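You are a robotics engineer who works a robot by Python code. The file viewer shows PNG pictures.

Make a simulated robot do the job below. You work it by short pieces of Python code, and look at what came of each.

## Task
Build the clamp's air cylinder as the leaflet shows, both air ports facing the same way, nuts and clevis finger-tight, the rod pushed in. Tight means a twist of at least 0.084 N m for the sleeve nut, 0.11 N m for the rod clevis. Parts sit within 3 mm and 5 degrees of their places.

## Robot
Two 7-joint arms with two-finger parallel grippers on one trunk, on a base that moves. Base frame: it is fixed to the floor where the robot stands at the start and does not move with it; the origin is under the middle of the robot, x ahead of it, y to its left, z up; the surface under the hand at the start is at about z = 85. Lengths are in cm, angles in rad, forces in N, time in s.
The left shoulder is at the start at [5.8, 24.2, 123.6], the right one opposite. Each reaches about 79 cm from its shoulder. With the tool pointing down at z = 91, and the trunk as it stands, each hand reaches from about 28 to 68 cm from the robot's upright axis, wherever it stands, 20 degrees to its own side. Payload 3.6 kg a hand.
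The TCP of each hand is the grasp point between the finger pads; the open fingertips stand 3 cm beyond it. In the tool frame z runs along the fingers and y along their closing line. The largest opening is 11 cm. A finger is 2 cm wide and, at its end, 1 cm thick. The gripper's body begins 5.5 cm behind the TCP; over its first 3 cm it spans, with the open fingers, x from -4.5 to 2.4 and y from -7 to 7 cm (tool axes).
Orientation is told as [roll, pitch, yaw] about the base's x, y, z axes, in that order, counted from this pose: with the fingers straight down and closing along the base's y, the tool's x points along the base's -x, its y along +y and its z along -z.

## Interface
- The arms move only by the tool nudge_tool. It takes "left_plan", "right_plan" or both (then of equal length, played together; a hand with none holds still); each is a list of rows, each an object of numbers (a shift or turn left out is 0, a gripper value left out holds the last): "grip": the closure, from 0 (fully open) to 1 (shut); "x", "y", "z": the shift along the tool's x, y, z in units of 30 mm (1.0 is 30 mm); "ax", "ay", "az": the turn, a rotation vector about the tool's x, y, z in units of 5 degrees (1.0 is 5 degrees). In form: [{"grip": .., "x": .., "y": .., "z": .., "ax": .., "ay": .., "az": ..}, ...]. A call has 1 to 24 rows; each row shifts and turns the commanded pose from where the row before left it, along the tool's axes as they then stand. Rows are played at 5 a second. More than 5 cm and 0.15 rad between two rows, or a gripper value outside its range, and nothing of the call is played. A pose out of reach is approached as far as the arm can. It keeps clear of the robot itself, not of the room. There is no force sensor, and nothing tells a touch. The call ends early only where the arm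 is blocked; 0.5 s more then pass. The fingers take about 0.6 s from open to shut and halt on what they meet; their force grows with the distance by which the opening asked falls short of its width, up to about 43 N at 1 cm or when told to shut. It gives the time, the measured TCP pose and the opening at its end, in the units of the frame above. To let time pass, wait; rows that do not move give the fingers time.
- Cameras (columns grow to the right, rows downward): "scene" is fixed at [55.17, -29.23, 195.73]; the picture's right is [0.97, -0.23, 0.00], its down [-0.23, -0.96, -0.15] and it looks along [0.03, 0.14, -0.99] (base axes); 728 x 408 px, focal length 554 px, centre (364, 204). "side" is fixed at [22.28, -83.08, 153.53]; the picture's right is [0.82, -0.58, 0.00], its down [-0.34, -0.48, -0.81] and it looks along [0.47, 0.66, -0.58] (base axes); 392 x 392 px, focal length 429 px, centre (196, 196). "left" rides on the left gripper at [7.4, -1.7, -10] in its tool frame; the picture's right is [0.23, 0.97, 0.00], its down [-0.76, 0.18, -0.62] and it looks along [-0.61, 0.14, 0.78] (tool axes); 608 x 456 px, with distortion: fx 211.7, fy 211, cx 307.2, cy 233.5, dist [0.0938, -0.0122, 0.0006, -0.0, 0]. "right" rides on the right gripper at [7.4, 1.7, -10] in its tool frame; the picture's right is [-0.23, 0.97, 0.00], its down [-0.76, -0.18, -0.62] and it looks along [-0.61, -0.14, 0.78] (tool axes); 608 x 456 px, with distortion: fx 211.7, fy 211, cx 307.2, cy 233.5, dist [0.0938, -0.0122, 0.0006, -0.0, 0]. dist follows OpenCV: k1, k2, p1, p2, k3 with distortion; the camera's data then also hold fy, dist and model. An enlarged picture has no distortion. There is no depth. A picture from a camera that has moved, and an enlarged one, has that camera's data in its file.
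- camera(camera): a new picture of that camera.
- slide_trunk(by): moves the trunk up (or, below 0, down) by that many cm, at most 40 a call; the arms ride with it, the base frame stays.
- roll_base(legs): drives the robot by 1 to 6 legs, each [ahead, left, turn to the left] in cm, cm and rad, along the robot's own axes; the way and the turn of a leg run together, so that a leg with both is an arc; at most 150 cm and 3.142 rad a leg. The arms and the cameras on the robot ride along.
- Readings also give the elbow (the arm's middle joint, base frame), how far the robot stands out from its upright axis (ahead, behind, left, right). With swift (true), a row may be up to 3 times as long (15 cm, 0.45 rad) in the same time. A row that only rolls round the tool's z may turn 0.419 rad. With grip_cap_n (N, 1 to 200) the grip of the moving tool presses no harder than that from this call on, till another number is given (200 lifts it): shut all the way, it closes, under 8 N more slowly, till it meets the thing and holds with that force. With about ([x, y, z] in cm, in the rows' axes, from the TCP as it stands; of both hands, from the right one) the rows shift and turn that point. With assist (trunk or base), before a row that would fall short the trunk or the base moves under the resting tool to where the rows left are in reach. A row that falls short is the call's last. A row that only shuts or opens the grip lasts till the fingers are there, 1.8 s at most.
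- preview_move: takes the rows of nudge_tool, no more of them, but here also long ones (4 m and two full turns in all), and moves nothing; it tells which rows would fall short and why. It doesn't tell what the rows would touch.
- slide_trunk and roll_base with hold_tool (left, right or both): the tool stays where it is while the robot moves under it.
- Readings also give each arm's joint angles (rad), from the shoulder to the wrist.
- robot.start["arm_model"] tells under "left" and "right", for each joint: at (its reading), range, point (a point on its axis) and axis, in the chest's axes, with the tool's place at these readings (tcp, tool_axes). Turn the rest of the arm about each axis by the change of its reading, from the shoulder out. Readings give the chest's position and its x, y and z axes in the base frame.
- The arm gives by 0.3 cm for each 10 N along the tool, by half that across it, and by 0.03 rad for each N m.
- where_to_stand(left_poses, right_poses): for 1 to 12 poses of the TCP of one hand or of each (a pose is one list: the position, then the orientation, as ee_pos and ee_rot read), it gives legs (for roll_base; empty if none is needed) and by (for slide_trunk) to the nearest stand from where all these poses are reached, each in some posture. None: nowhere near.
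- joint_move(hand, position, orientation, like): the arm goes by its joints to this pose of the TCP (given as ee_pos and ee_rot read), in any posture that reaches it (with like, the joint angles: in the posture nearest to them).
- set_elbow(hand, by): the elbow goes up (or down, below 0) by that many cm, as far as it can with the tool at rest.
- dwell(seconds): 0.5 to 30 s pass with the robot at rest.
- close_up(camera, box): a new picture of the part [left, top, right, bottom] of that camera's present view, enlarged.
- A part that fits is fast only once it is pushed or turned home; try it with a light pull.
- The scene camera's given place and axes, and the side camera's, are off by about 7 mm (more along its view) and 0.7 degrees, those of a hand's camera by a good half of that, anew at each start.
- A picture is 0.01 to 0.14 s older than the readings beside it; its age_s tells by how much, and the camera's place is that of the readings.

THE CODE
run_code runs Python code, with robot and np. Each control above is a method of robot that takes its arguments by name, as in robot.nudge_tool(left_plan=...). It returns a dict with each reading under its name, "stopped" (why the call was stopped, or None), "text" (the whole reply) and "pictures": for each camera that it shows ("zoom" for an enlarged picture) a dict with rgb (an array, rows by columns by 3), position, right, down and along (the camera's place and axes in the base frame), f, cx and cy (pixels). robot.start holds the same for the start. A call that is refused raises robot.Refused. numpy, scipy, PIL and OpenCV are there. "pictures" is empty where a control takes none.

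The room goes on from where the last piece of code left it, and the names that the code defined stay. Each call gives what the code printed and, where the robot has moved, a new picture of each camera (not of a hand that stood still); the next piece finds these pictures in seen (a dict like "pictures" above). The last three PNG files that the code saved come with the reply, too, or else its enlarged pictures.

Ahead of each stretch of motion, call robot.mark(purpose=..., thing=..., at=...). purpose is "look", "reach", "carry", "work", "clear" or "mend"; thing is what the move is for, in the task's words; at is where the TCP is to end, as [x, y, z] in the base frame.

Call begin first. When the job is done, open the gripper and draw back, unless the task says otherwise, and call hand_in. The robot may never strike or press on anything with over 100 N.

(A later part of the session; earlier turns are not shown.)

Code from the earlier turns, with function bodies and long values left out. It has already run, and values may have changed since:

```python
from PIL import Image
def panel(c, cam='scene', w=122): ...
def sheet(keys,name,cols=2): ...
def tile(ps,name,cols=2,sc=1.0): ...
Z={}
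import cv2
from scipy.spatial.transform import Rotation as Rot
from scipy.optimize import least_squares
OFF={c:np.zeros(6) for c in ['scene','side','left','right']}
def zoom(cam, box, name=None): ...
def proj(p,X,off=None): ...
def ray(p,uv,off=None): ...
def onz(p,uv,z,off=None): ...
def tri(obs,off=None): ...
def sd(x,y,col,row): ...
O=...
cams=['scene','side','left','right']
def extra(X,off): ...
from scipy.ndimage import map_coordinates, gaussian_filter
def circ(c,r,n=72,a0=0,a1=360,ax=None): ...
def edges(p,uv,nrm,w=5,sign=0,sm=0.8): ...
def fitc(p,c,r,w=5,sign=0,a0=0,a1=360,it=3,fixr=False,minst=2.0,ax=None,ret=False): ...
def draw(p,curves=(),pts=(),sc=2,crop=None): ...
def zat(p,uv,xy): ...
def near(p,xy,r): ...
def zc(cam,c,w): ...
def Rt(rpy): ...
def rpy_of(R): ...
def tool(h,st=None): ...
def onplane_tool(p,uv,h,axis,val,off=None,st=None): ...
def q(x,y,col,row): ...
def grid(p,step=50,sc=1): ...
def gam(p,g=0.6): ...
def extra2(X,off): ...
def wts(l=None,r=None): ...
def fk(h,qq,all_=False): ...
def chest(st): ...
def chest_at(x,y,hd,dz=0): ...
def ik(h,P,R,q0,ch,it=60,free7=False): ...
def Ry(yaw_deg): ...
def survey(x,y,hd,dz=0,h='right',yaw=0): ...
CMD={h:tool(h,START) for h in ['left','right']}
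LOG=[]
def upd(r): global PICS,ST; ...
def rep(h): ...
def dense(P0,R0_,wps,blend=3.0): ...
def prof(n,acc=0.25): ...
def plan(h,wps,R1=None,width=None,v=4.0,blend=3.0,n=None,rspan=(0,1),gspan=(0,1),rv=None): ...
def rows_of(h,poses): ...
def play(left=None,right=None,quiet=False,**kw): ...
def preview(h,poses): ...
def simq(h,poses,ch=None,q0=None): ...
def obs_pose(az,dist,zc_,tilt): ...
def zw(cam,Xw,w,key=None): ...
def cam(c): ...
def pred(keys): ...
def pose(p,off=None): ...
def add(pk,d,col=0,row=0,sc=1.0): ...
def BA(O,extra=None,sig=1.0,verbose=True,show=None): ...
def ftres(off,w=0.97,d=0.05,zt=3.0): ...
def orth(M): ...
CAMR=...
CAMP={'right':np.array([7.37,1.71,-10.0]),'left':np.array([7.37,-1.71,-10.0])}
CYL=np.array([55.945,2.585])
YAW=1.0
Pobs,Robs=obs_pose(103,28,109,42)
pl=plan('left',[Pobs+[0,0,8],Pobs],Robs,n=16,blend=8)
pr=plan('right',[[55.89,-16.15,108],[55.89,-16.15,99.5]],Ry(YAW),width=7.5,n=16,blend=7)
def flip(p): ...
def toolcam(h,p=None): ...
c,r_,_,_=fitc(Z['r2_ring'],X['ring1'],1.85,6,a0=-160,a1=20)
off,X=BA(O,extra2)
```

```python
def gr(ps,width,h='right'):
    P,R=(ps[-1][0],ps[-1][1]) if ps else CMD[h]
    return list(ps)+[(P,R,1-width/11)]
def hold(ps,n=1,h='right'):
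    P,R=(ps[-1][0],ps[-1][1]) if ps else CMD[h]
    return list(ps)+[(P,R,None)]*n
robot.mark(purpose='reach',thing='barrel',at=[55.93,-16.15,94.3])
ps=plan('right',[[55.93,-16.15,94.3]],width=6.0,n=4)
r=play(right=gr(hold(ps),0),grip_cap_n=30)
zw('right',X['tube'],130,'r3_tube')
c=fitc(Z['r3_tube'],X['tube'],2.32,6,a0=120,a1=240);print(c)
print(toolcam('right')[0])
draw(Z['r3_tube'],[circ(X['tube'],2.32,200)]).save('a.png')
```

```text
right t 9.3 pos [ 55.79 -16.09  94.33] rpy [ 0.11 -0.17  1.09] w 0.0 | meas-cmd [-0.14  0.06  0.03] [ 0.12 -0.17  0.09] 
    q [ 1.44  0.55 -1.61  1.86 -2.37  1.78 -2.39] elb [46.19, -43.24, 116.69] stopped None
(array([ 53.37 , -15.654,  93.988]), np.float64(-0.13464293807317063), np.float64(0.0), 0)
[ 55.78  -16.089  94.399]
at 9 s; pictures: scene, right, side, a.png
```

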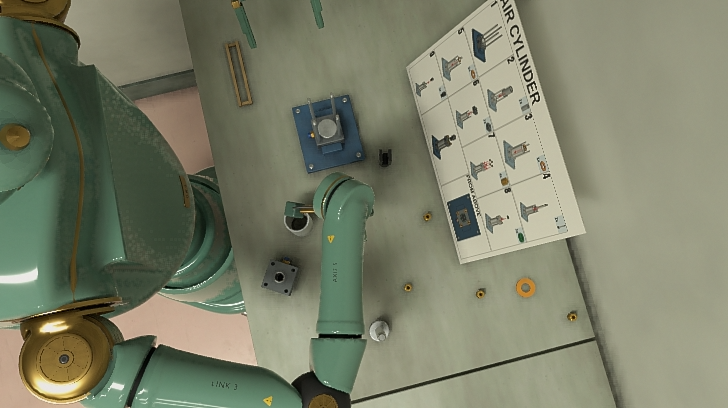

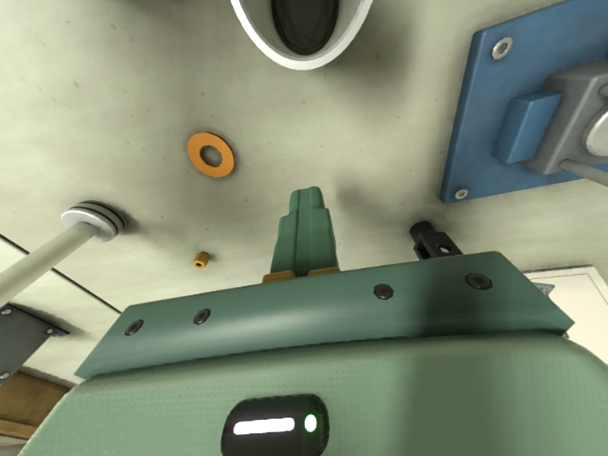

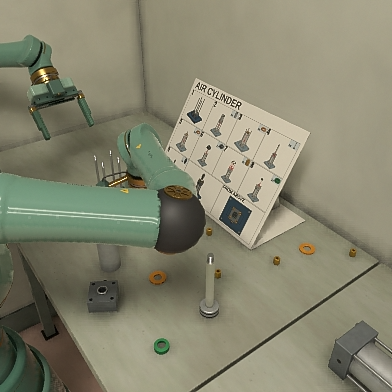

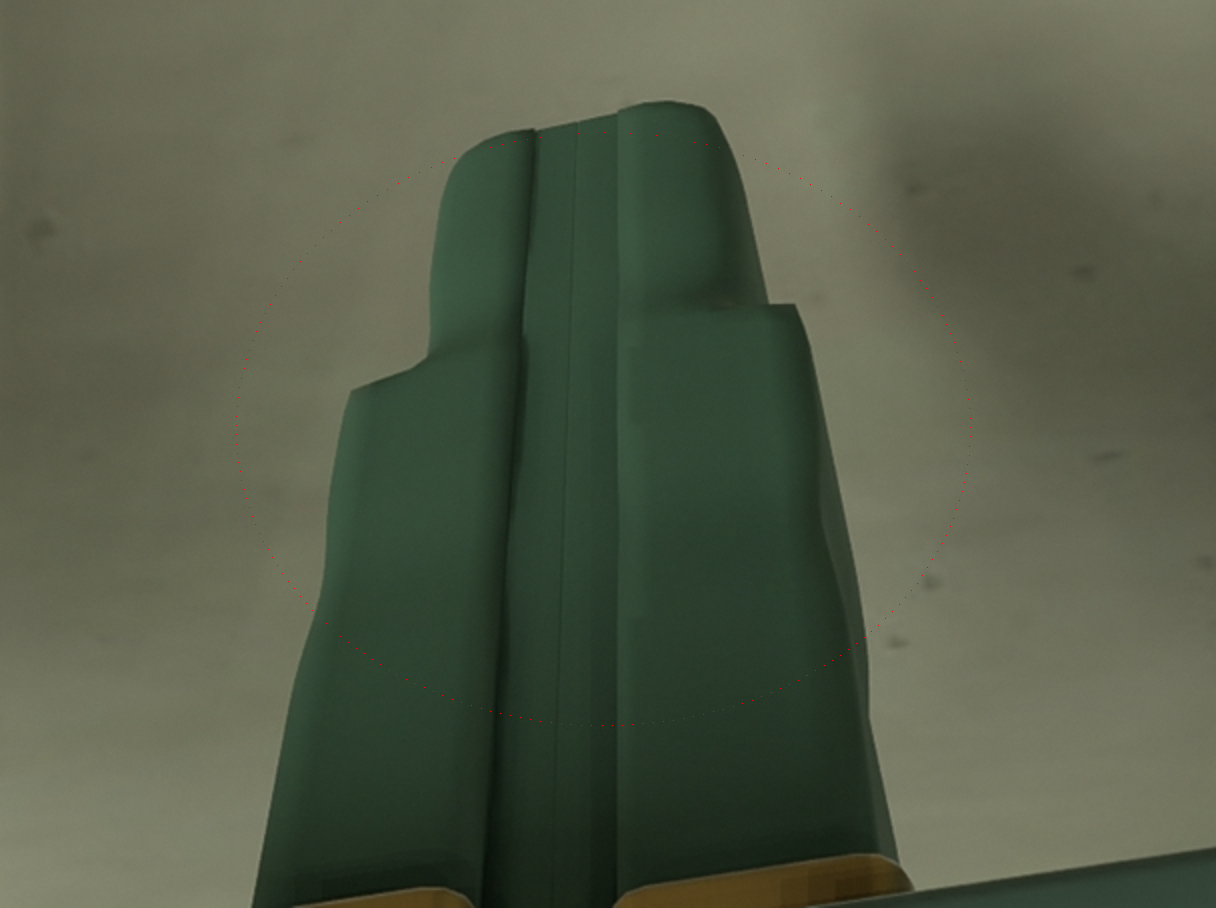

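```python
print(r['text'])
for c in cams: cam(c)
a=zc('scene',(305,220),121.3);b=zc('side',(118,250),70)
c=zw('left',[47,-14,90],101);d=zc('right',(304,40),180)
Z['sc_t2']=a;Z['sd_t2']=b
tile([a,b,flip(c),d],'a.png',2)
print(fitc(a,onz(a,(322,222),93.99),2.32,25))
```

```text
t: 9.3
left_ee_pos: [52.45, 17.87, 106.51]
left_ee_rot: [-0.006, -0.731, -1.48]
left_gripper_width: 11.01
left_joint angles: [1.021, 1.285, -0.929, 2.115, 2.309, -1.33, -0.435]
left_elbow: [28.91, 48.33, 118.23]
right_ee_pos: [55.79, -16.09, 94.33]
right_ee_rot: [0.002, -0.003, 0.019]
right_gripper_width: 0.0
right_joint angles: [1.435, 0.552, -1.607, 1.861, -2.37, 1.775, -2.388]
right_elbow: [46.19, -43.24, 116.69]
right joints allow a turn about the tool's z of: [5.76, -0.873]
trunk travel left (down, up): [-35.1, 41.2]
robot x, y, heading: [13.1, -5.27, -0.005]
stands out: [48.7, 29.7, 60.7, 43.9]
chest position: [16.83, -5.17, 123.91]
chest axes: [[0.9945, -0.0016, -0.1052], [0.0016, 1.0, -0.0001], [0.1052, -0.0001, 0.9945]]
(array([ 46.666, -14.356,  93.99 ]), np.float64(2.0390871736184986), np.float64(0.6232233934423729), 78)
at 9 s; pictures: a.png
```

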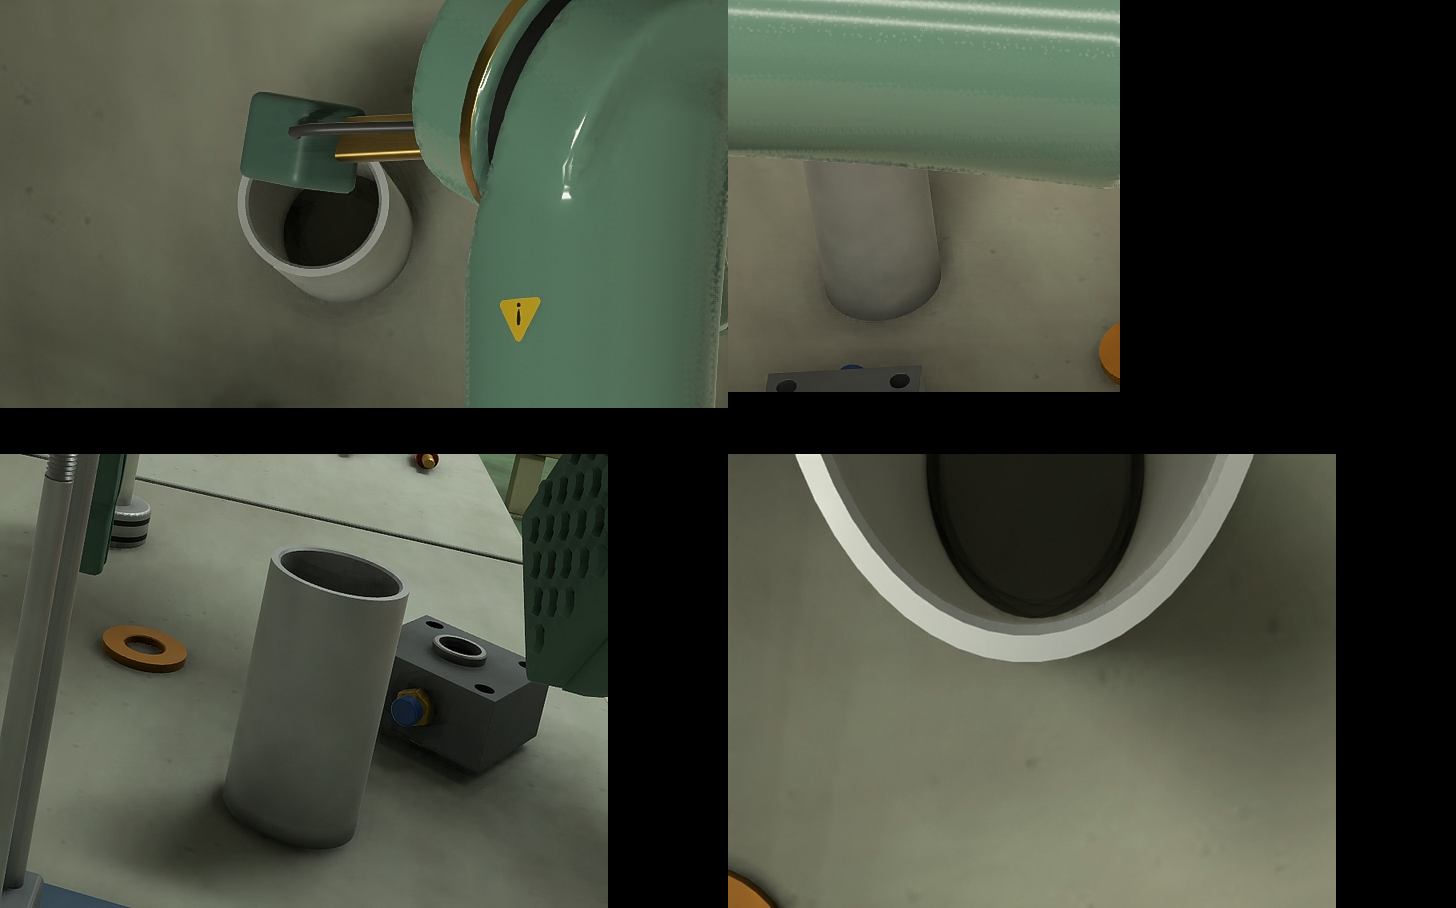

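```python
c1=fitc(Z['sc_t2'],onz(Z['sc_t2'],(313,201),93.99),2.32,4,a0=170,a1=330);print(c1)
Z['r_t2b']=zc('right',(304,40),180);Z['r_t2b']['stop']=len(LOG)
c2=fitc(Z['r_t2b'],c1[0],2.32,12,a0=-60,a1=60,fixr=True);print(c2)
tile([draw(Z['sc_t2'],[circ(c1[0],2.32,200)],sc=1),draw(Z['r_t2b'],[circ(c1[0],2.32,400)],sc=1)],'a.png',2)
```

```text
(array([ 46.71 , -14.343,  93.99 ]), np.float64(2.3134891295912956), np.float64(0.01052667949928218), 88)
(array([ 46.682, -14.31 ,  93.99 ]), 2.32, np.float64(0.019728065403956344), 90)
at 9 s; pictures: a.png
```

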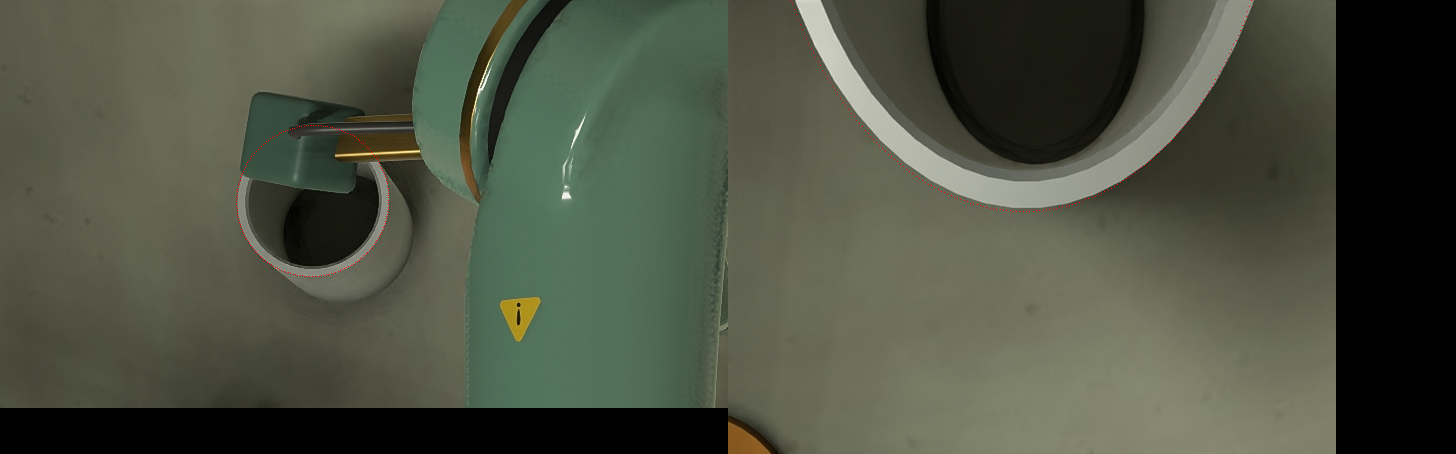

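```python
TB=np.array([46.70,-14.33,93.99])
robot.mark(purpose='mend',thing='barrel',at=[46.7,-14.33,94.3])
ps=plan('right',[[52.0,-14.3,94.3],[46.7,-14.33,94.3]],n=8,blend=2)
ps=[(P,R,1-7.5/11) for P,R,g in ps]
r=play(right=ps)
zw('right',TB,130,'r4_tube')
print(fitc(Z['r4_tube'],TB,2.32,8,a0=130,a1=230,fixr=True), toolcam('right')[0])
draw(Z['r4_tube'],[circ(TB,2.32,200)],sc=1).save('a.png')
```

```text
right t 11.5 pos [ 46.47 -14.26  94.35] rpy [ 0.   -0.06  1.09] w 7.51 | meas-cmd [-0.23  0.07  0.05] [ 0.   -0.06  0.09] 
    q [ 1.4   0.55 -1.66  2.17 -2.48  1.83 -2.1 ] elb [45.73, -42.87, 115.94] stopped None
(array([ 46.728, -14.329,  93.99 ]), 2.32, np.float64(0.02490552867071987), 87) [ 46.578 -14.283  94.361]
at 12 s; pictures: scene, right, side, a.png
```

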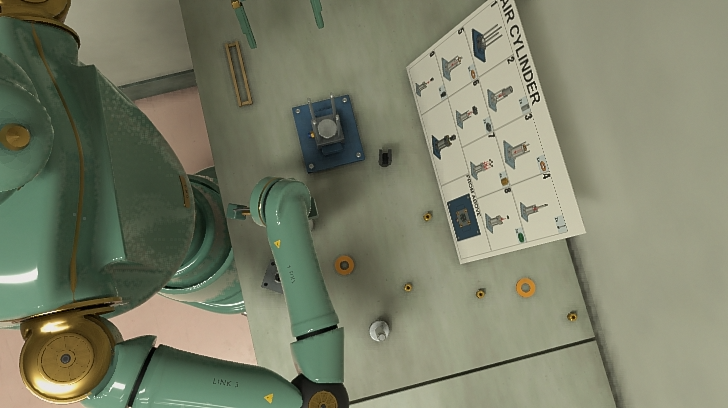

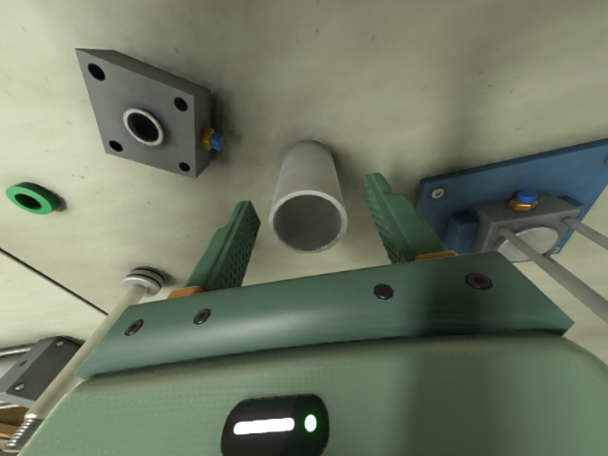

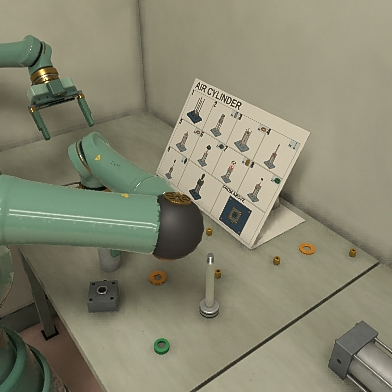

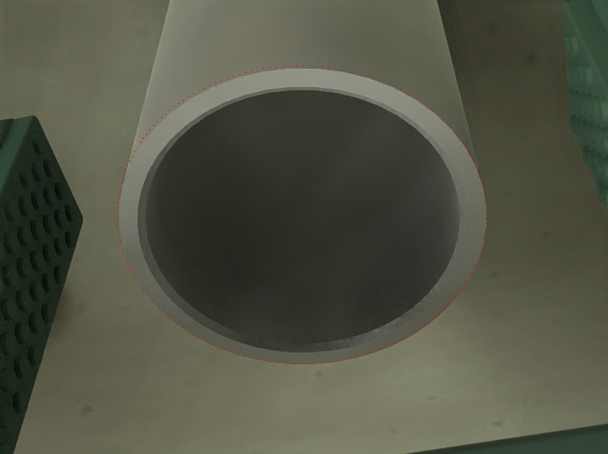

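```python
robot.mark(purpose='mend',thing='barrel',at=[46.7,-14.33,94.3])
P,R=CMD['right']
r=play(right=[(P+[0.1,-0.03,0],R,1-5.3/11),(P+[0.1,-0.03,0],R,1-4.15/11)],grip_cap_n=16)
zw('right',TB,130,'r5_tube')
print(fitc(Z['r5_tube'],TB,2.32,8,a0=130,a1=230,fixr=True), toolcam('right')[0])
draw(Z['r5_tube'],[circ(TB,2.32,200)],sc=1).save('a.png')
```

```text
right t 14.3 pos [ 46.7  -14.29  94.13] rpy [0.   0.   1.26] w 4.59 | meas-cmd [-0.1   0.07 -0.17] [0.   0.   0.26] 
    q [ 1.39  0.55 -1.64  2.17 -2.48  1.85 -2.12] elb [45.58, -43.3, 115.32] stopped None
(array([ 46.796, -14.366,  93.99 ]), 2.32, np.float64(0.20595424949096935), 84) [ 46.796 -14.37   94.219]
at 14 s; pictures: scene, right, side, a.png
```

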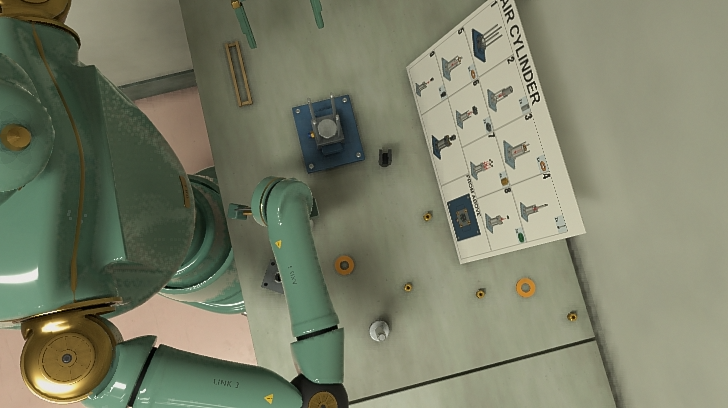

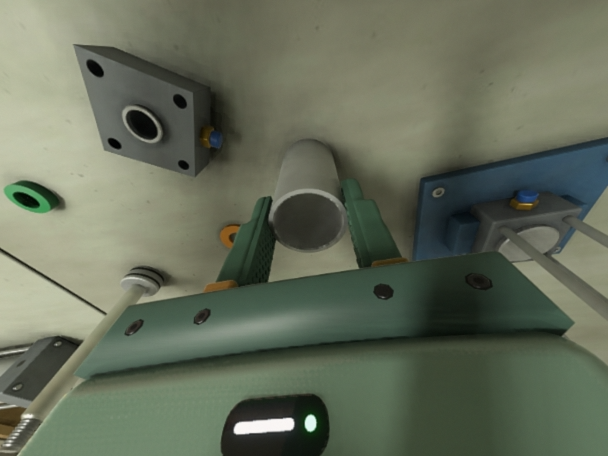

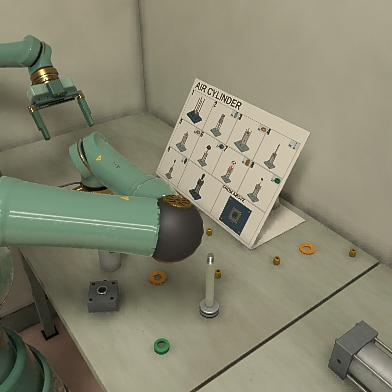

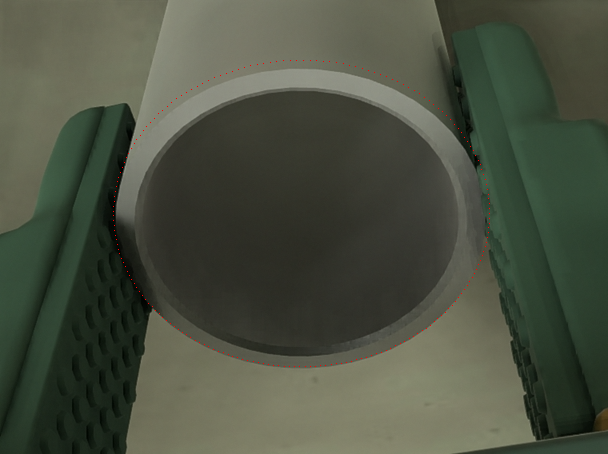

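```python
CYL=np.mean([X[k][:2] for k in ['rodA','rodB','rodC','rodD']],0); print(CYL)
robot.mark(purpose='carry',thing='barrel',at=[*CYL,112.5])
P=CMD['right'][0]
ps=plan('right',[[P[0],P[1],114.5],[*CYL,114.5],[*CYL,112.5]],blend=[9,1.8],v=3.6)
r=play(right=ps)
cam('left');cam('right')
zw('left',[*CYL,104],101,'l6');zw('right',[*CYL,104],130,'r6')
P,R=toolcam('right');print(P,np.degrees(rpy_of(R)))
tile([flip(Z['l6']),Z['r6']],'a.png',2,1.2)
```

```text
[55.967  2.57 ]
right t 17.6 pos [ 55.99   2.71 112.45] rpy [0.06 0.11 0.8 ] w 4.59 | meas-cmd [ 0.02  0.14 -0.05] [ 0.06  0.12 -0.2 ] 
    q [ 1.82 -0.03 -1.49  1.4  -2.13  2.05 -2.4 ] elb [49.44, -25.39, 128.47] stopped None
[ 56.063   2.658 112.58 ] [-0.012  0.083  0.937]
at 18 s; pictures: scene, right, side, a.png
```

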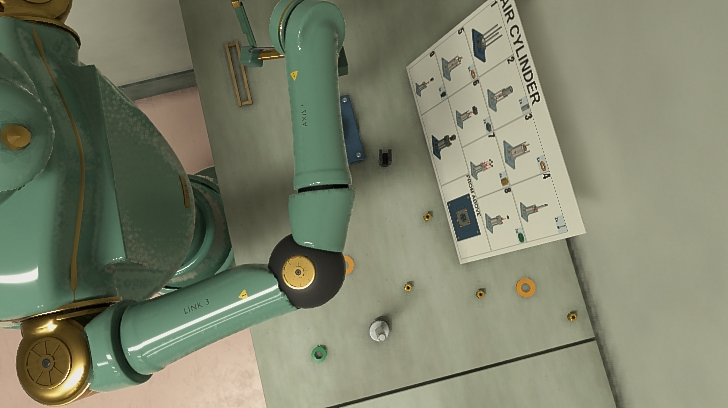

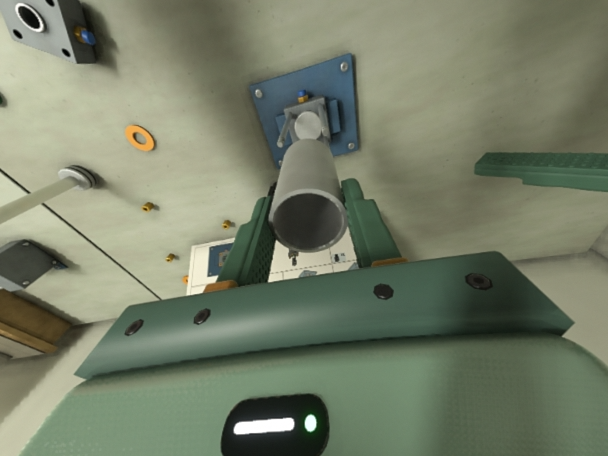

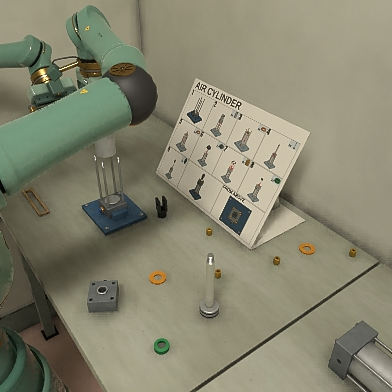

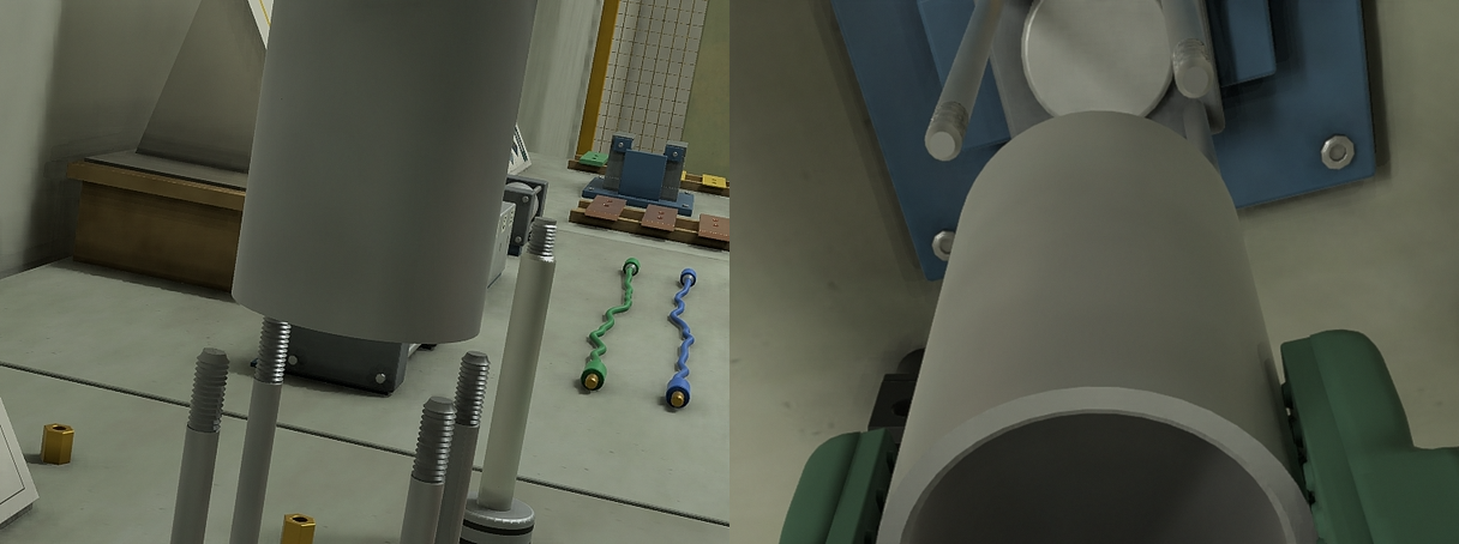

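```python
LREF=Z['l2_top']
def ZL(Xw,w,key=None):
    z=zc('left',proj({**Z['st_left'],**{k:LREF[k] for k in ['position','right','down','along','stop']},'_R':LREF['_R']},np.array(Xw,float)),w)
    for k in ['position','right','down','along','stop','_R']: z[k]=LREF[k]
    if key: Z[key]=z
    return z
def reg(p,d,sc=1.0,o=(0,0),st=0.05,sr=0.0012):
    key=(p['cam'],p['stop']); pts=np.array([X[k] if isinstance(k,str) else k for k in d]); uv=(np.array(list(d.values()),float)/sc-np.array(o))
    def res(x): return np.concatenate([(proj(p,pts,{**OFF,key:x})-uv).ravel()/0.7,x/np.array([st]*3+[sr]*3)])
    S=least_squares(res,np.zeros(6)); OFF[key]=S.x
    print('reg',S.x[:3],np.degrees(S.x[3:]),'res',(S.fun[:-6]*0.7).round(1))
def sil(p,c,r,z0,z1,side,n=30):
    C,_=pose(p); v=C[:2]-np.array(c[:2]); D=np.linalg.norm(v); a=np.arctan2(v[1],v[0])+side*np.arccos(r/D)
    return np.array([[c[0]+r*np.cos(a),c[1]+r*np.sin(a),z] for z in np.linspace(z0,z1,n)])
def az(p,c):
    C,_=pose(p); return np.degrees(np.arctan2(C[1]-c[1],C[0]-c[0]))
def fitm(curves,x0,w=6,it=3,prior=None,minst=2.0,verbose=True):
    # curves: list of (picture, function x -> Nx3 points)
    x=np.array(x0,float); x0=x.copy()
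    for k in range(it):
        D=[]
        for cv in curves:
            p,f=cv[:2]; uv=proj(p,f(x)); T=np.gradient(uv,axis=0); N=np.stack([T[:,1],-T[:,0]],-1); N/=np.linalg.norm(N,axis=1,keepdims=True)
            e,st=edges(p,uv,N,max(w/(1+0.7*k),2.5)); ok=st>minst; D.append((p,f,e[ok],N[ok],ok))
        def res(y):
            r=[((proj(p,f(y))[ok]-e)*N).sum(1) for p,f,e,N,ok in D]
            return np.concatenate(r+[(y-x0)/(np.array(prior) if prior is not None else 10)])
        x=least_squares(res,x,loss='cauchy',f_scale=0.7).x
    if verbose: print('fit',x,[(int(ok.sum()),round(float(np.median(np.abs(((proj(p,f(x))[ok]-e)*N).sum(1)))),2) if ok.any() else None) for p,f,e,N,ok in D])
    return x
def showm(curves,x,pts=(),sc=2):
    ps=[];
    for cv in curves:
        if not any(cv[0] is p for p in ps): ps.append(cv[0])
    out=[]
    for p in ps:
        im=draw(p,[cv[1](x) for cv in curves if cv[0] is p],pts,sc)
        out.append(im.rotate(180) if p['cam']=='left' else im)
    return out
def arc(p,f,r,half=75,far=False,n=50):
    def g(x):
        c=f(x); a=az(p,c)+(180 if far else 0); return circ(c,r(x) if callable(r) else r,n,a-half,a+half)
    return (p,g)
def sils(p,f,r,dz0,dz1,sides=(1,-1)):
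    return [(p,(lambda x,s_=s_:sil(p,f(x),r(x) if callable(r) else r,f(x)[2]+dz0,f(x)[2]+dz1,s_))) for s_ in sides]
RODS=['rodA','rodB','rodC','rodD']
pl_=ZL([*CYL,104],101); pr_=Z['r6']
print(proj(pr_,[X[k] for k in ['rodA','rodD','scrB','scrC']])*1.2+[729.6,0])
reg(pr_,{'rodA':(1194,79),'rodD':(941,144),'scrB':(1337,152)},1.2,(608,0))
f=lambda x:x[:3]; rr=lambda x:x[3]
cv=[arc(pl_,f,rr),arc(pr_,f,rr)]+sils(pl_,f,rr,0.2,4)+sils(pr_,f,rr,0.2,5)
x=fitm(cv,[*CYL,103.4,2.31],w=14); print('offset',x[:2]-CYL)
tile(showm(cv,x,[X[k] for k in RODS]),'a.png',2,0.65)
```

```text
[[1190.526   77.619]
 [ 937.617  141.475]
 [1333.087  154.642]
 [ 943.638  247.38 ]]
reg [-0.027 -0.058 -0.006] [-0.103 -0.106  0.041] res [ 0.2 -0.2  0.1 -0.9 -0.7  1.6]
fit [ 56.046   2.608 103.263   2.312] [(47, 0.17), (48, 0.1), (29, 0.41), (30, 0.14), (30, 0.08), (28, 0.08)]
offset [0.079 0.037]
at 18 s; pictures: a.png
```

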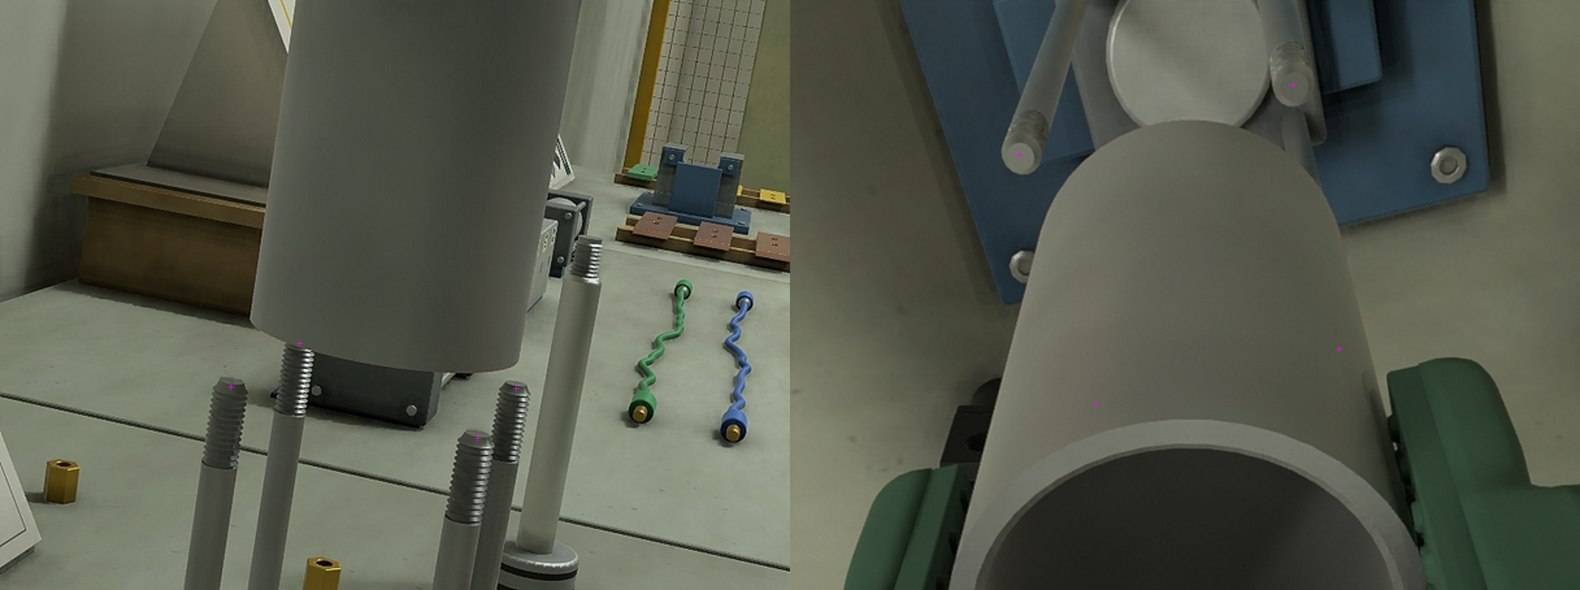

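```python
robot.mark(purpose='carry',thing='barrel',at=[55.92,2.53,99.45])
ps=plan('right',[[55.92,2.53,111],[55.92,2.53,99.45]],v=2.2,blend=1)
r=play(right=ps)
cam('left');cam('right')
pl_=zw('left',[*CYL,91],120,'l7');pr_=zw('right',[*CYL,91],130,'r7')
P,R=toolcam('right');print(P,np.degrees(rpy_of(R)))
pts=[X[k] for k in RODS+['scrA','scrB','scrC','scrD']]
tile([draw(pl_,[circ([*CYL,89.74],1.95,200)],pts).rotate(180),draw(pr_,[circ([*CYL,89.74],1.95,200)],pts)],'a.png',2,0.65)
```

```text
right t 19.7 pos [55.87  2.65 99.37] rpy [0.06 0.   0.8 ] w 4.59 | meas-cmd [-0.05  0.12 -0.08] [ 0.06  0.   -0.2 ] 
    q [ 1.55 -0.02 -1.59  1.44 -2.28  1.87 -2.29] elb [49.7, -25.68, 119.69] stopped None
[55.732  2.559 99.448] [ 0.081 -0.004  0.738]
at 20 s; pictures: scene, right, side, a.png
```

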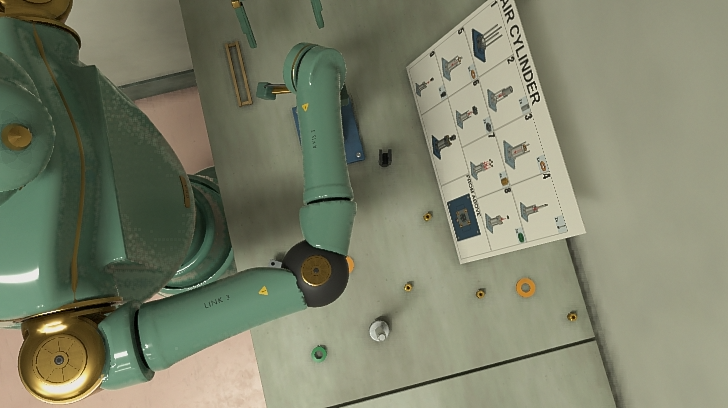

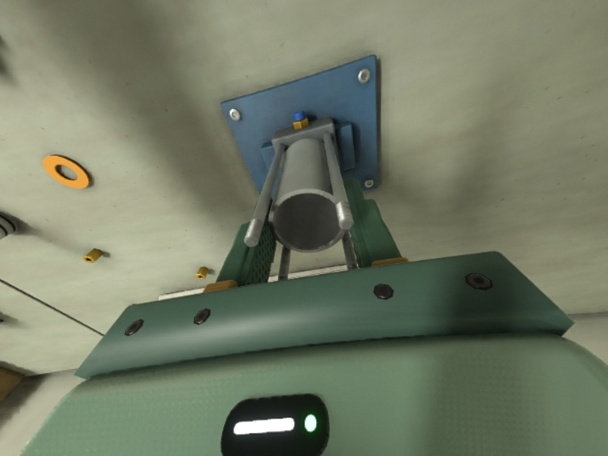

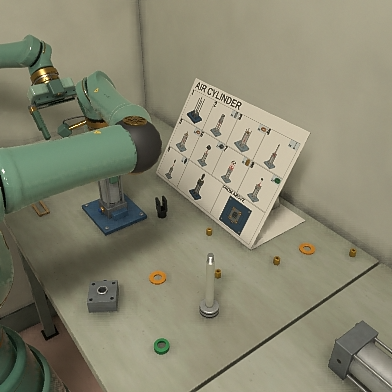

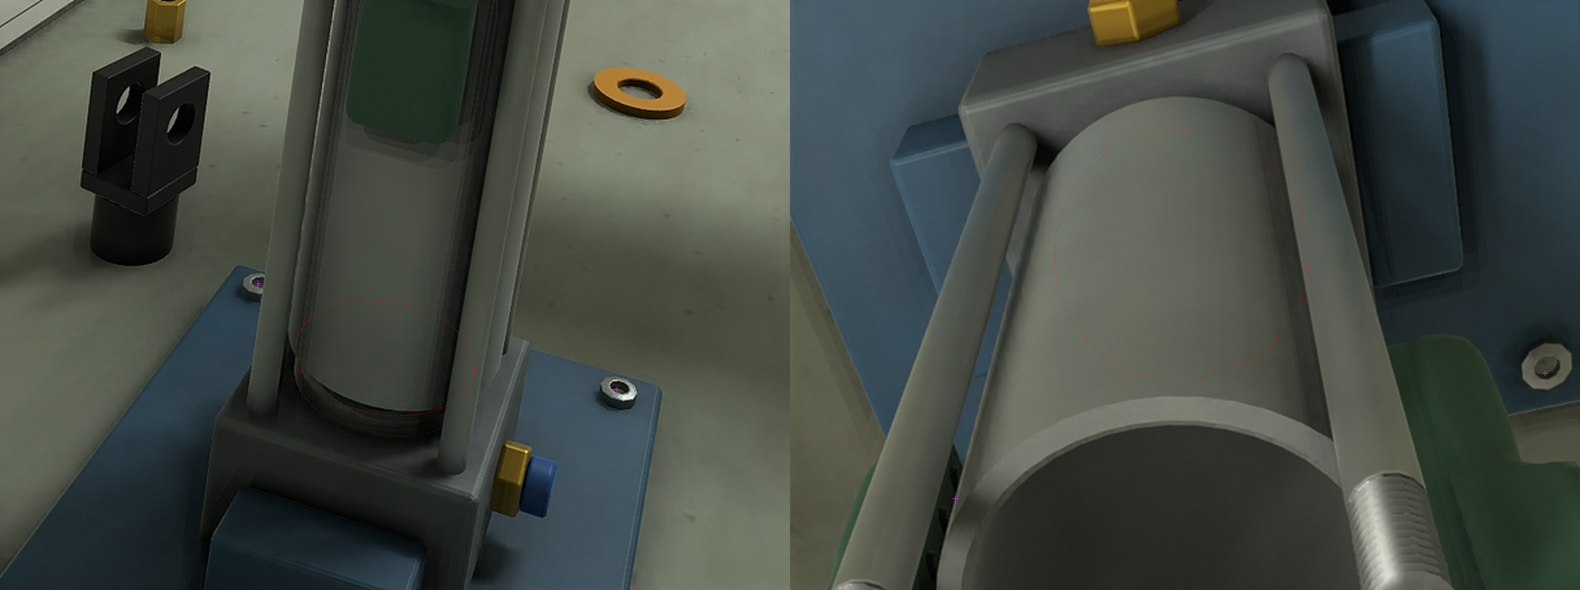

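```python
from scipy import ndimage as ndi
SCR=['scrA','scrB','scrC','scrD']
def screw(p,Xs):
    uv=proj(p,Xs); H,W=p['rgb'].shape[:2]
    hull=cv2.convexHull(proj(p,np.vstack([circ(Xs+[0,0,.1],0.42,24),circ(Xs-[0,0,.1],0.42,24)])).astype(np.float32))
    area=cv2.contourArea(hull); rad=np.abs(hull[:,0]-uv).max(0)
    if (uv-rad*1.5<0).any() or uv[0]+rad[0]*1.5>W or uv[1]+rad[1]*1.5>H: return None
    im=gaussian_filter(p['rgb'].astype(float),(0.7,0.7,0)); b=(im[...,2]-im[...,0])
    x0,y0=np.maximum(uv-rad*2.2,0).astype(int); x1,y1=(uv+rad*2.2).astype(int)
    sub=b[y0:y1,x0:x1]; rel=(b/(im.sum(-1)/3+8))[y0:y1,x0:x1]
    bg=np.percentile(rel,70)
    if bg<0.25: return None
    m=ndi.binary_fill_holes(rel<bg*0.4); lab,n=ndi.label(m); best=None
    for i in range(1,n+1):
        mm=lab==i; cy,cx=ndi.center_of_mass(mm); c=np.array([cx+x0+.5,cy+y0+.5]); ra=mm.sum()/area
        if 0.7<ra<1.3 and np.linalg.norm(c-uv)<rad.max()*1.2: best=(c,ra)
    return best
SC={}
for k in SCR:
    obs=[]
    for pk in ['sc_base','sd_base','l_base','l1_base','r1_base','r2_base','l2_base','r_b']:
        s_=screw(Z[pk],X[k]-[0,0,.1])
        if s_: obs.append((Z[pk],s_[0],round(s_[1],2)))
    SC[k],e=tri([(a,b) for a,b,_ in obs]); print(k,SC[k]-X[k],e,[c for _,_,c in obs])
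def autoreg(h,extra=(),w=None,verbose=True):
    key=(h,len(LOG)); obs=list(extra)
    for k in SCR:
        uv=proj({**PICS[h],'stop':len(LOG)},SC[k])
        if not(10<uv[0]<598 and 10<uv[1]<446): continue
        p=zw(h,SC[k],w or 101); s_=screw(p,SC[k])
        if s_: obs.append((p,SC[k],s_[0]))
    if not obs: print('no features');return
    def res(x): return np.concatenate([(proj(p,P,{**OFF,key:x})-uv)/0.8 for p,P,uv in obs]+[x/np.array([.06]*3+[.0015]*3)])
    S=least_squares(res,np.zeros(6),loss='soft_l1',f_scale=2); OFF[key]=S.x
    if verbose: print('reg',h,len(obs),S.x[:3],np.degrees(S.x[3:]),'res',(S.fun[:-6]*0.8).round(1))
def truetool(h='right'):
    p={**PICS[h],'stop':len(LOG)}; C,R=pose(p,{**OFF,h:np.zeros(6)}); R=R@CAMR[h].T
    return C-R@CAMP[h],R
autoreg('left');autoreg('right')
cv=[arc(pl_,f,rr,half=30),arc(pr_,f,rr,half=35)]+sils(pl_,f,rr,0.2,3,(1,))+sils(pr_,f,rr,0.5,6,(1,))
x=fitm(cv,[*CYL,90.2,2.31],w=7,prior=[1,1,1,0.001]); print('offset',x[:2]-CYL,truetool()[0])
tile(showm(cv+[(p,(lambda x,k=k,s_=s_,p=p:sil(p,X[k],0.3,90,100,s_))) for p in (pl_,pr_) for k in RODS for s_ in (1,-1)],x,list(SC.values())),'a.png',2,0.65)
```

```text
scrA [ 0.026 -0.015  0.039] [0.037 0.015 0.022 0.013 0.021] [np.float64(1.27), np.float64(1.22), np.float64(1.25), np.float64(1.19), np.float64(1.2)]
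scrB [ 0.02   0.014 -0.025] [0.037 0.011 0.007 0.037 0.057] [np.float64(1.29), np.float64(1.22), np.float64(1.27), np.float64(1.09), np.float64(1.22)]
scrC [ 0.023  0.016 -0.057] [0.021 0.026 0.006 0.016 0.026] [np.float64(1.21), np.float64(1.16), np.float64(1.26), np.float64(1.27), np.float64(1.22)]
scrD [ 0.02   0.007 -0.071] [0.031 0.036 0.045 0.02  0.021 0.026] [np.float64(1.3), np.float64(1.2), np.float64(1.21), np.float64(1.26), np.float64(1.24), np.float64(1.22)]
reg left 3 [0.038 0.044 0.084] [0.028 0.009 0.116] res [-0.2  0.7  0.3  0.6  0.  -4.3]
reg right 3 [-0.007  0.083  0.077] [-0.086 -0.014  0.018] res [-0.3  0.5  0.4 -0.1 -0.1 -0.3]
fit [55.878  2.572 90.227  2.31 ] [(50, 0.04), (49, 0.58), (30, 0.15), (30, 0.35)]
offset [-0.089  0.002] [55.855  2.523 99.451]
at 20 s; pictures: a.png
```

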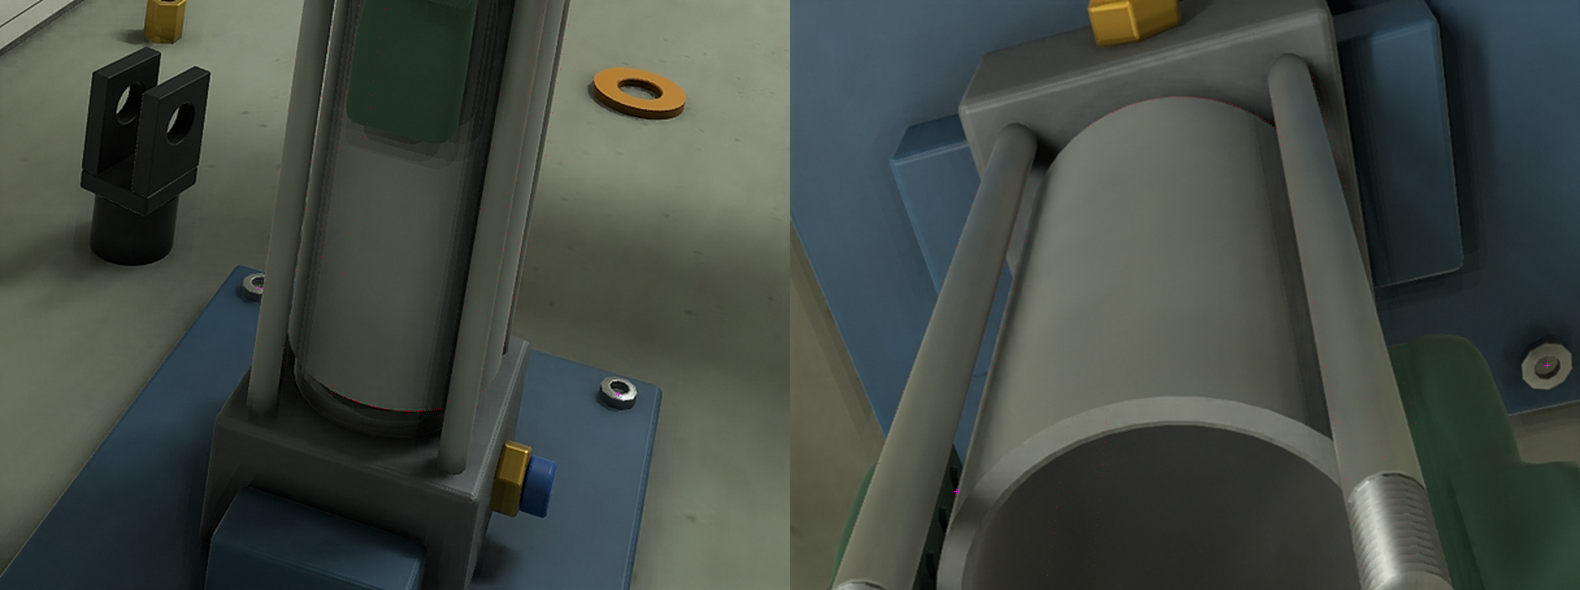

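```python
import inspect
def screw(p,Xs):
    uv=proj(p,Xs); H,W=p['rgb'].shape[:2]
    hull=cv2.convexHull(proj(p,np.vstack([circ(Xs+[0,0,.1],0.47,24),circ(Xs-[0,0,.1],0.47,24)])).astype(np.float32))
    area=cv2.contourArea(hull); rad=np.abs(hull[:,0]-uv).max(0)
    if (uv-rad*1.4<0).any() or uv[0]+rad[0]*1.4>W or uv[1]+rad[1]*1.4>H: return None
    im=gaussian_filter(p['rgb'].astype(float),(0.7,0.7,0)); b=(im[...,2]-im[...,0])
    x0,y0=np.maximum(uv-rad*2.0,0).astype(int); x1,y1=(uv+rad*2.0).astype(int)
    rel=(b/(im.sum(-1)/3+8))[y0:y1,x0:x1]
    bg=np.percentile(rel,70)
    if bg<0.25: return None
    m=ndi.binary_fill_holes(rel<bg*0.4); m=ndi.binary_opening(m,iterations=2); lab,n=ndi.label(m); best=None
    for i in range(1,n+1):
        mm=lab==i; cy,cx=ndi.center_of_mass(mm); c=np.array([cx+x0+.5,cy+y0+.5]); ra=mm.sum()/area
        if 0.87<ra<1.13 and np.linalg.norm(c-uv)<rad.max()*1.2: best=(c,ra)
    return best
robot.mark(purpose='carry',thing='barrel',at=[56.0,2.53,98.3])
R=CMD['right'][1]
r=play(right=[(np.array([56.0,2.53,z]),R,None) for z in (99.3,99.05,98.8,98.55,98.3)])
cam('left');cam('right');autoreg('left');autoreg('right')
pl_=zw('left',[*CYL,90.5],101,'l8');pr_=zw('right',[*CYL,92],130,'r8')
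cv=[arc(pl_,f,rr,half=30),arc(pr_,f,rr,half=35)]+sils(pl_,f,rr,0.2,3,(1,))+sils(pr_,f,rr,0.5,6,(1,))
x=fitm(cv,[*CYL,89.3,2.31],w=7,prior=[1,1,1,0.001]); print('offset',x[:2]-CYL,truetool()[0])
tile([gam(pl_,0.7).rotate(180),gam(pr_,0.7)],'a.png',2,1.1)
```

```text
right t 20.9 pos [56.    2.68 98.42] rpy [0.06 0.   0.8 ] w 4.59 | meas-cmd [0.   0.15 0.12] [ 0.06  0.   -0.2 ] 
    q [ 1.54 -0.03 -1.6   1.42 -2.29  1.85 -2.29] elb [49.67, -25.48, 119.04] stopped None
reg left 1 [0.043 0.05  0.017] [-0.057  0.034  0.039] res [0.1 0.2]
reg right 3 [-0.041  0.065 -0.007] [-0.064 -0.011 -0.008] res [-0.5  0.2  0.7  0.3 -0.1 -0.3]
fit [56.011  2.547 89.327  2.31 ] [(45, 0.11), (35, 0.37), (30, 0.37), (21, 0.13)]
offset [ 0.044 -0.024] [56.004  2.535 98.522]
at 21 s; pictures: scene, right, side, a.png
```

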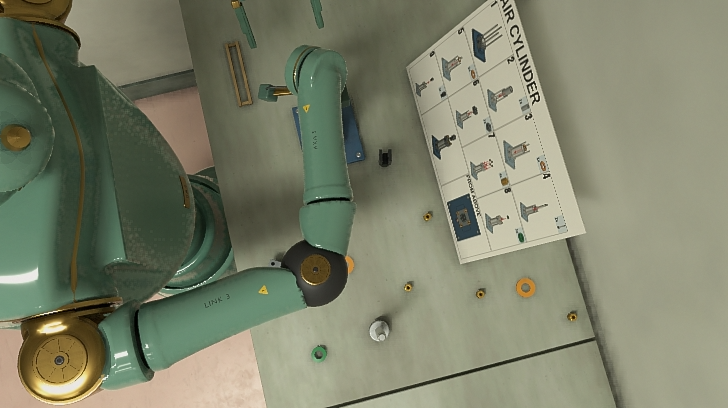

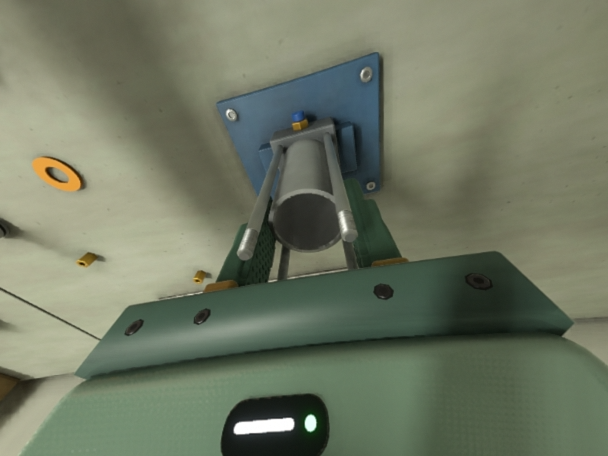

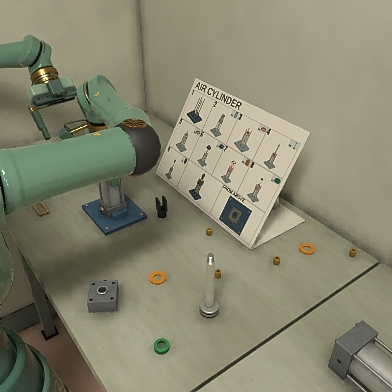

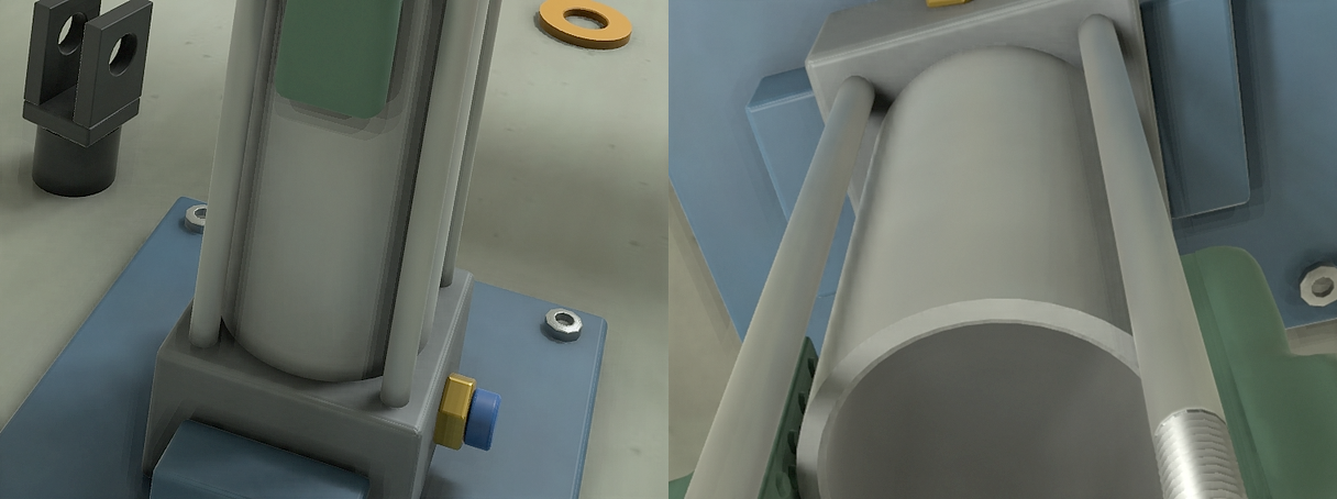

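```python
def unflip(x,y,sc=1.0,col=0,row=0): return (608-(x/sc-608*col),456-(y/sc-456*row))
print(zat(pl_,unflip(393,406,1.1),near(pl_,X['rodA'][:2],0.3)),zat(pl_,unflip(204,347,1.1),near(pl_,X['rodB'][:2],0.3)))
print(zat(pr_,(855/1.1-608,77/1.1),near(pr_,X['rodD'][:2],0.3)),zat(pr_,(1094/1.1-608,16/1.1),near(pr_,X['rodA'][:2],0.3)))
p=zw('left',[55.6,4.6,89.4],50); tile([gam(p,0.6).rotate(180)],'a.png',1)
```

```text
[53.885  4.892 89.428] [57.879  4.948 89.41 ]
[53.654  0.587 89.511] [53.58   4.567 89.571]
at 21 s; pictures: a.png
```

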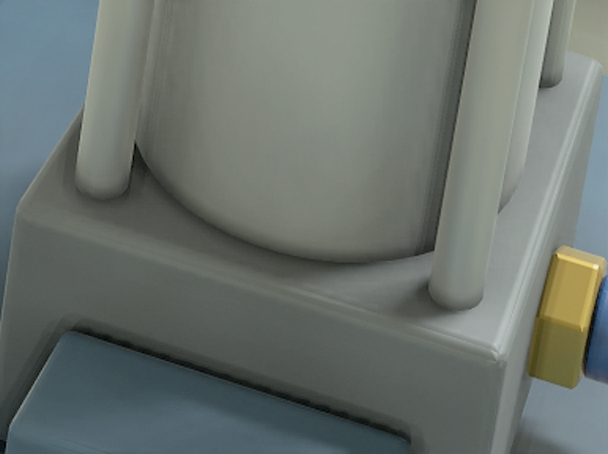

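```python
robot.mark(purpose='clear',thing='barrel',at=[56.0,2.53,107])
P,R=CMD['right']
up=[(P+[0,0,0.2],R,1-6.2/11),(P+[0,0,0.2],R,None)]
r=play(right=up,quiet=True)
R1=X['ring1']
robot.mark(purpose='reach',thing='first orange ring',at=[R1[0],R1[1],90.2])
ps=plan('right',[[56,2.53,110],[R1[0],R1[1],106],[R1[0],R1[1],90.2]],blend=[3.8,10],v=4.4,width=5.6,gspan=(0.5,0.52))
print(len(ps),[p[0].round(1).tolist() for p in ps[:10]])
r=play(right=ps)
cam('right');cam('scene')
p=zw('right',R1,101,'r9')
c=fitc(p,R1,1.84,8,a0=-80,a1=80,fixr=True);print(c,toolcam('right')[0])
a=zc('scene',(330,115),121.3)
tile([draw(p,[circ(c[0],1.84,200)],sc=1),a],'a.png',2)
```

```text
15 [[56.0, 2.5, 99.1], [56.0, 2.5, 100.8], [56.0, 2.5, 103.8], [56.0, 2.3, 107.8], [55.6, -1.3, 109.4], [55.2, -5.7, 108.8], [54.7, -10.0, 108.1], [54.3, -14.3, 107.5], [53.8, -18.5, 106.2], [53.5, -21.9, 103.5]]
right t 24.9 pos [ 53.14 -23.99  90.19] rpy [0.06 0.   0.92] w 5.64 | meas-cmd [-0.14  0.04 -0.01] [ 0.06  0.   -0.08] 
    q [ 1.35  0.8  -1.65  1.99 -2.41  1.65 -2.42] elb [41.43, -49.49, 115.42] stopped None
(array([ 53.407, -24.175,  85.39 ]), 1.84, np.float64(0.23900280213710415), 90) [ 53.188 -24.061  90.332]
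at 25 s; pictures: scene, right, side, a.png
```

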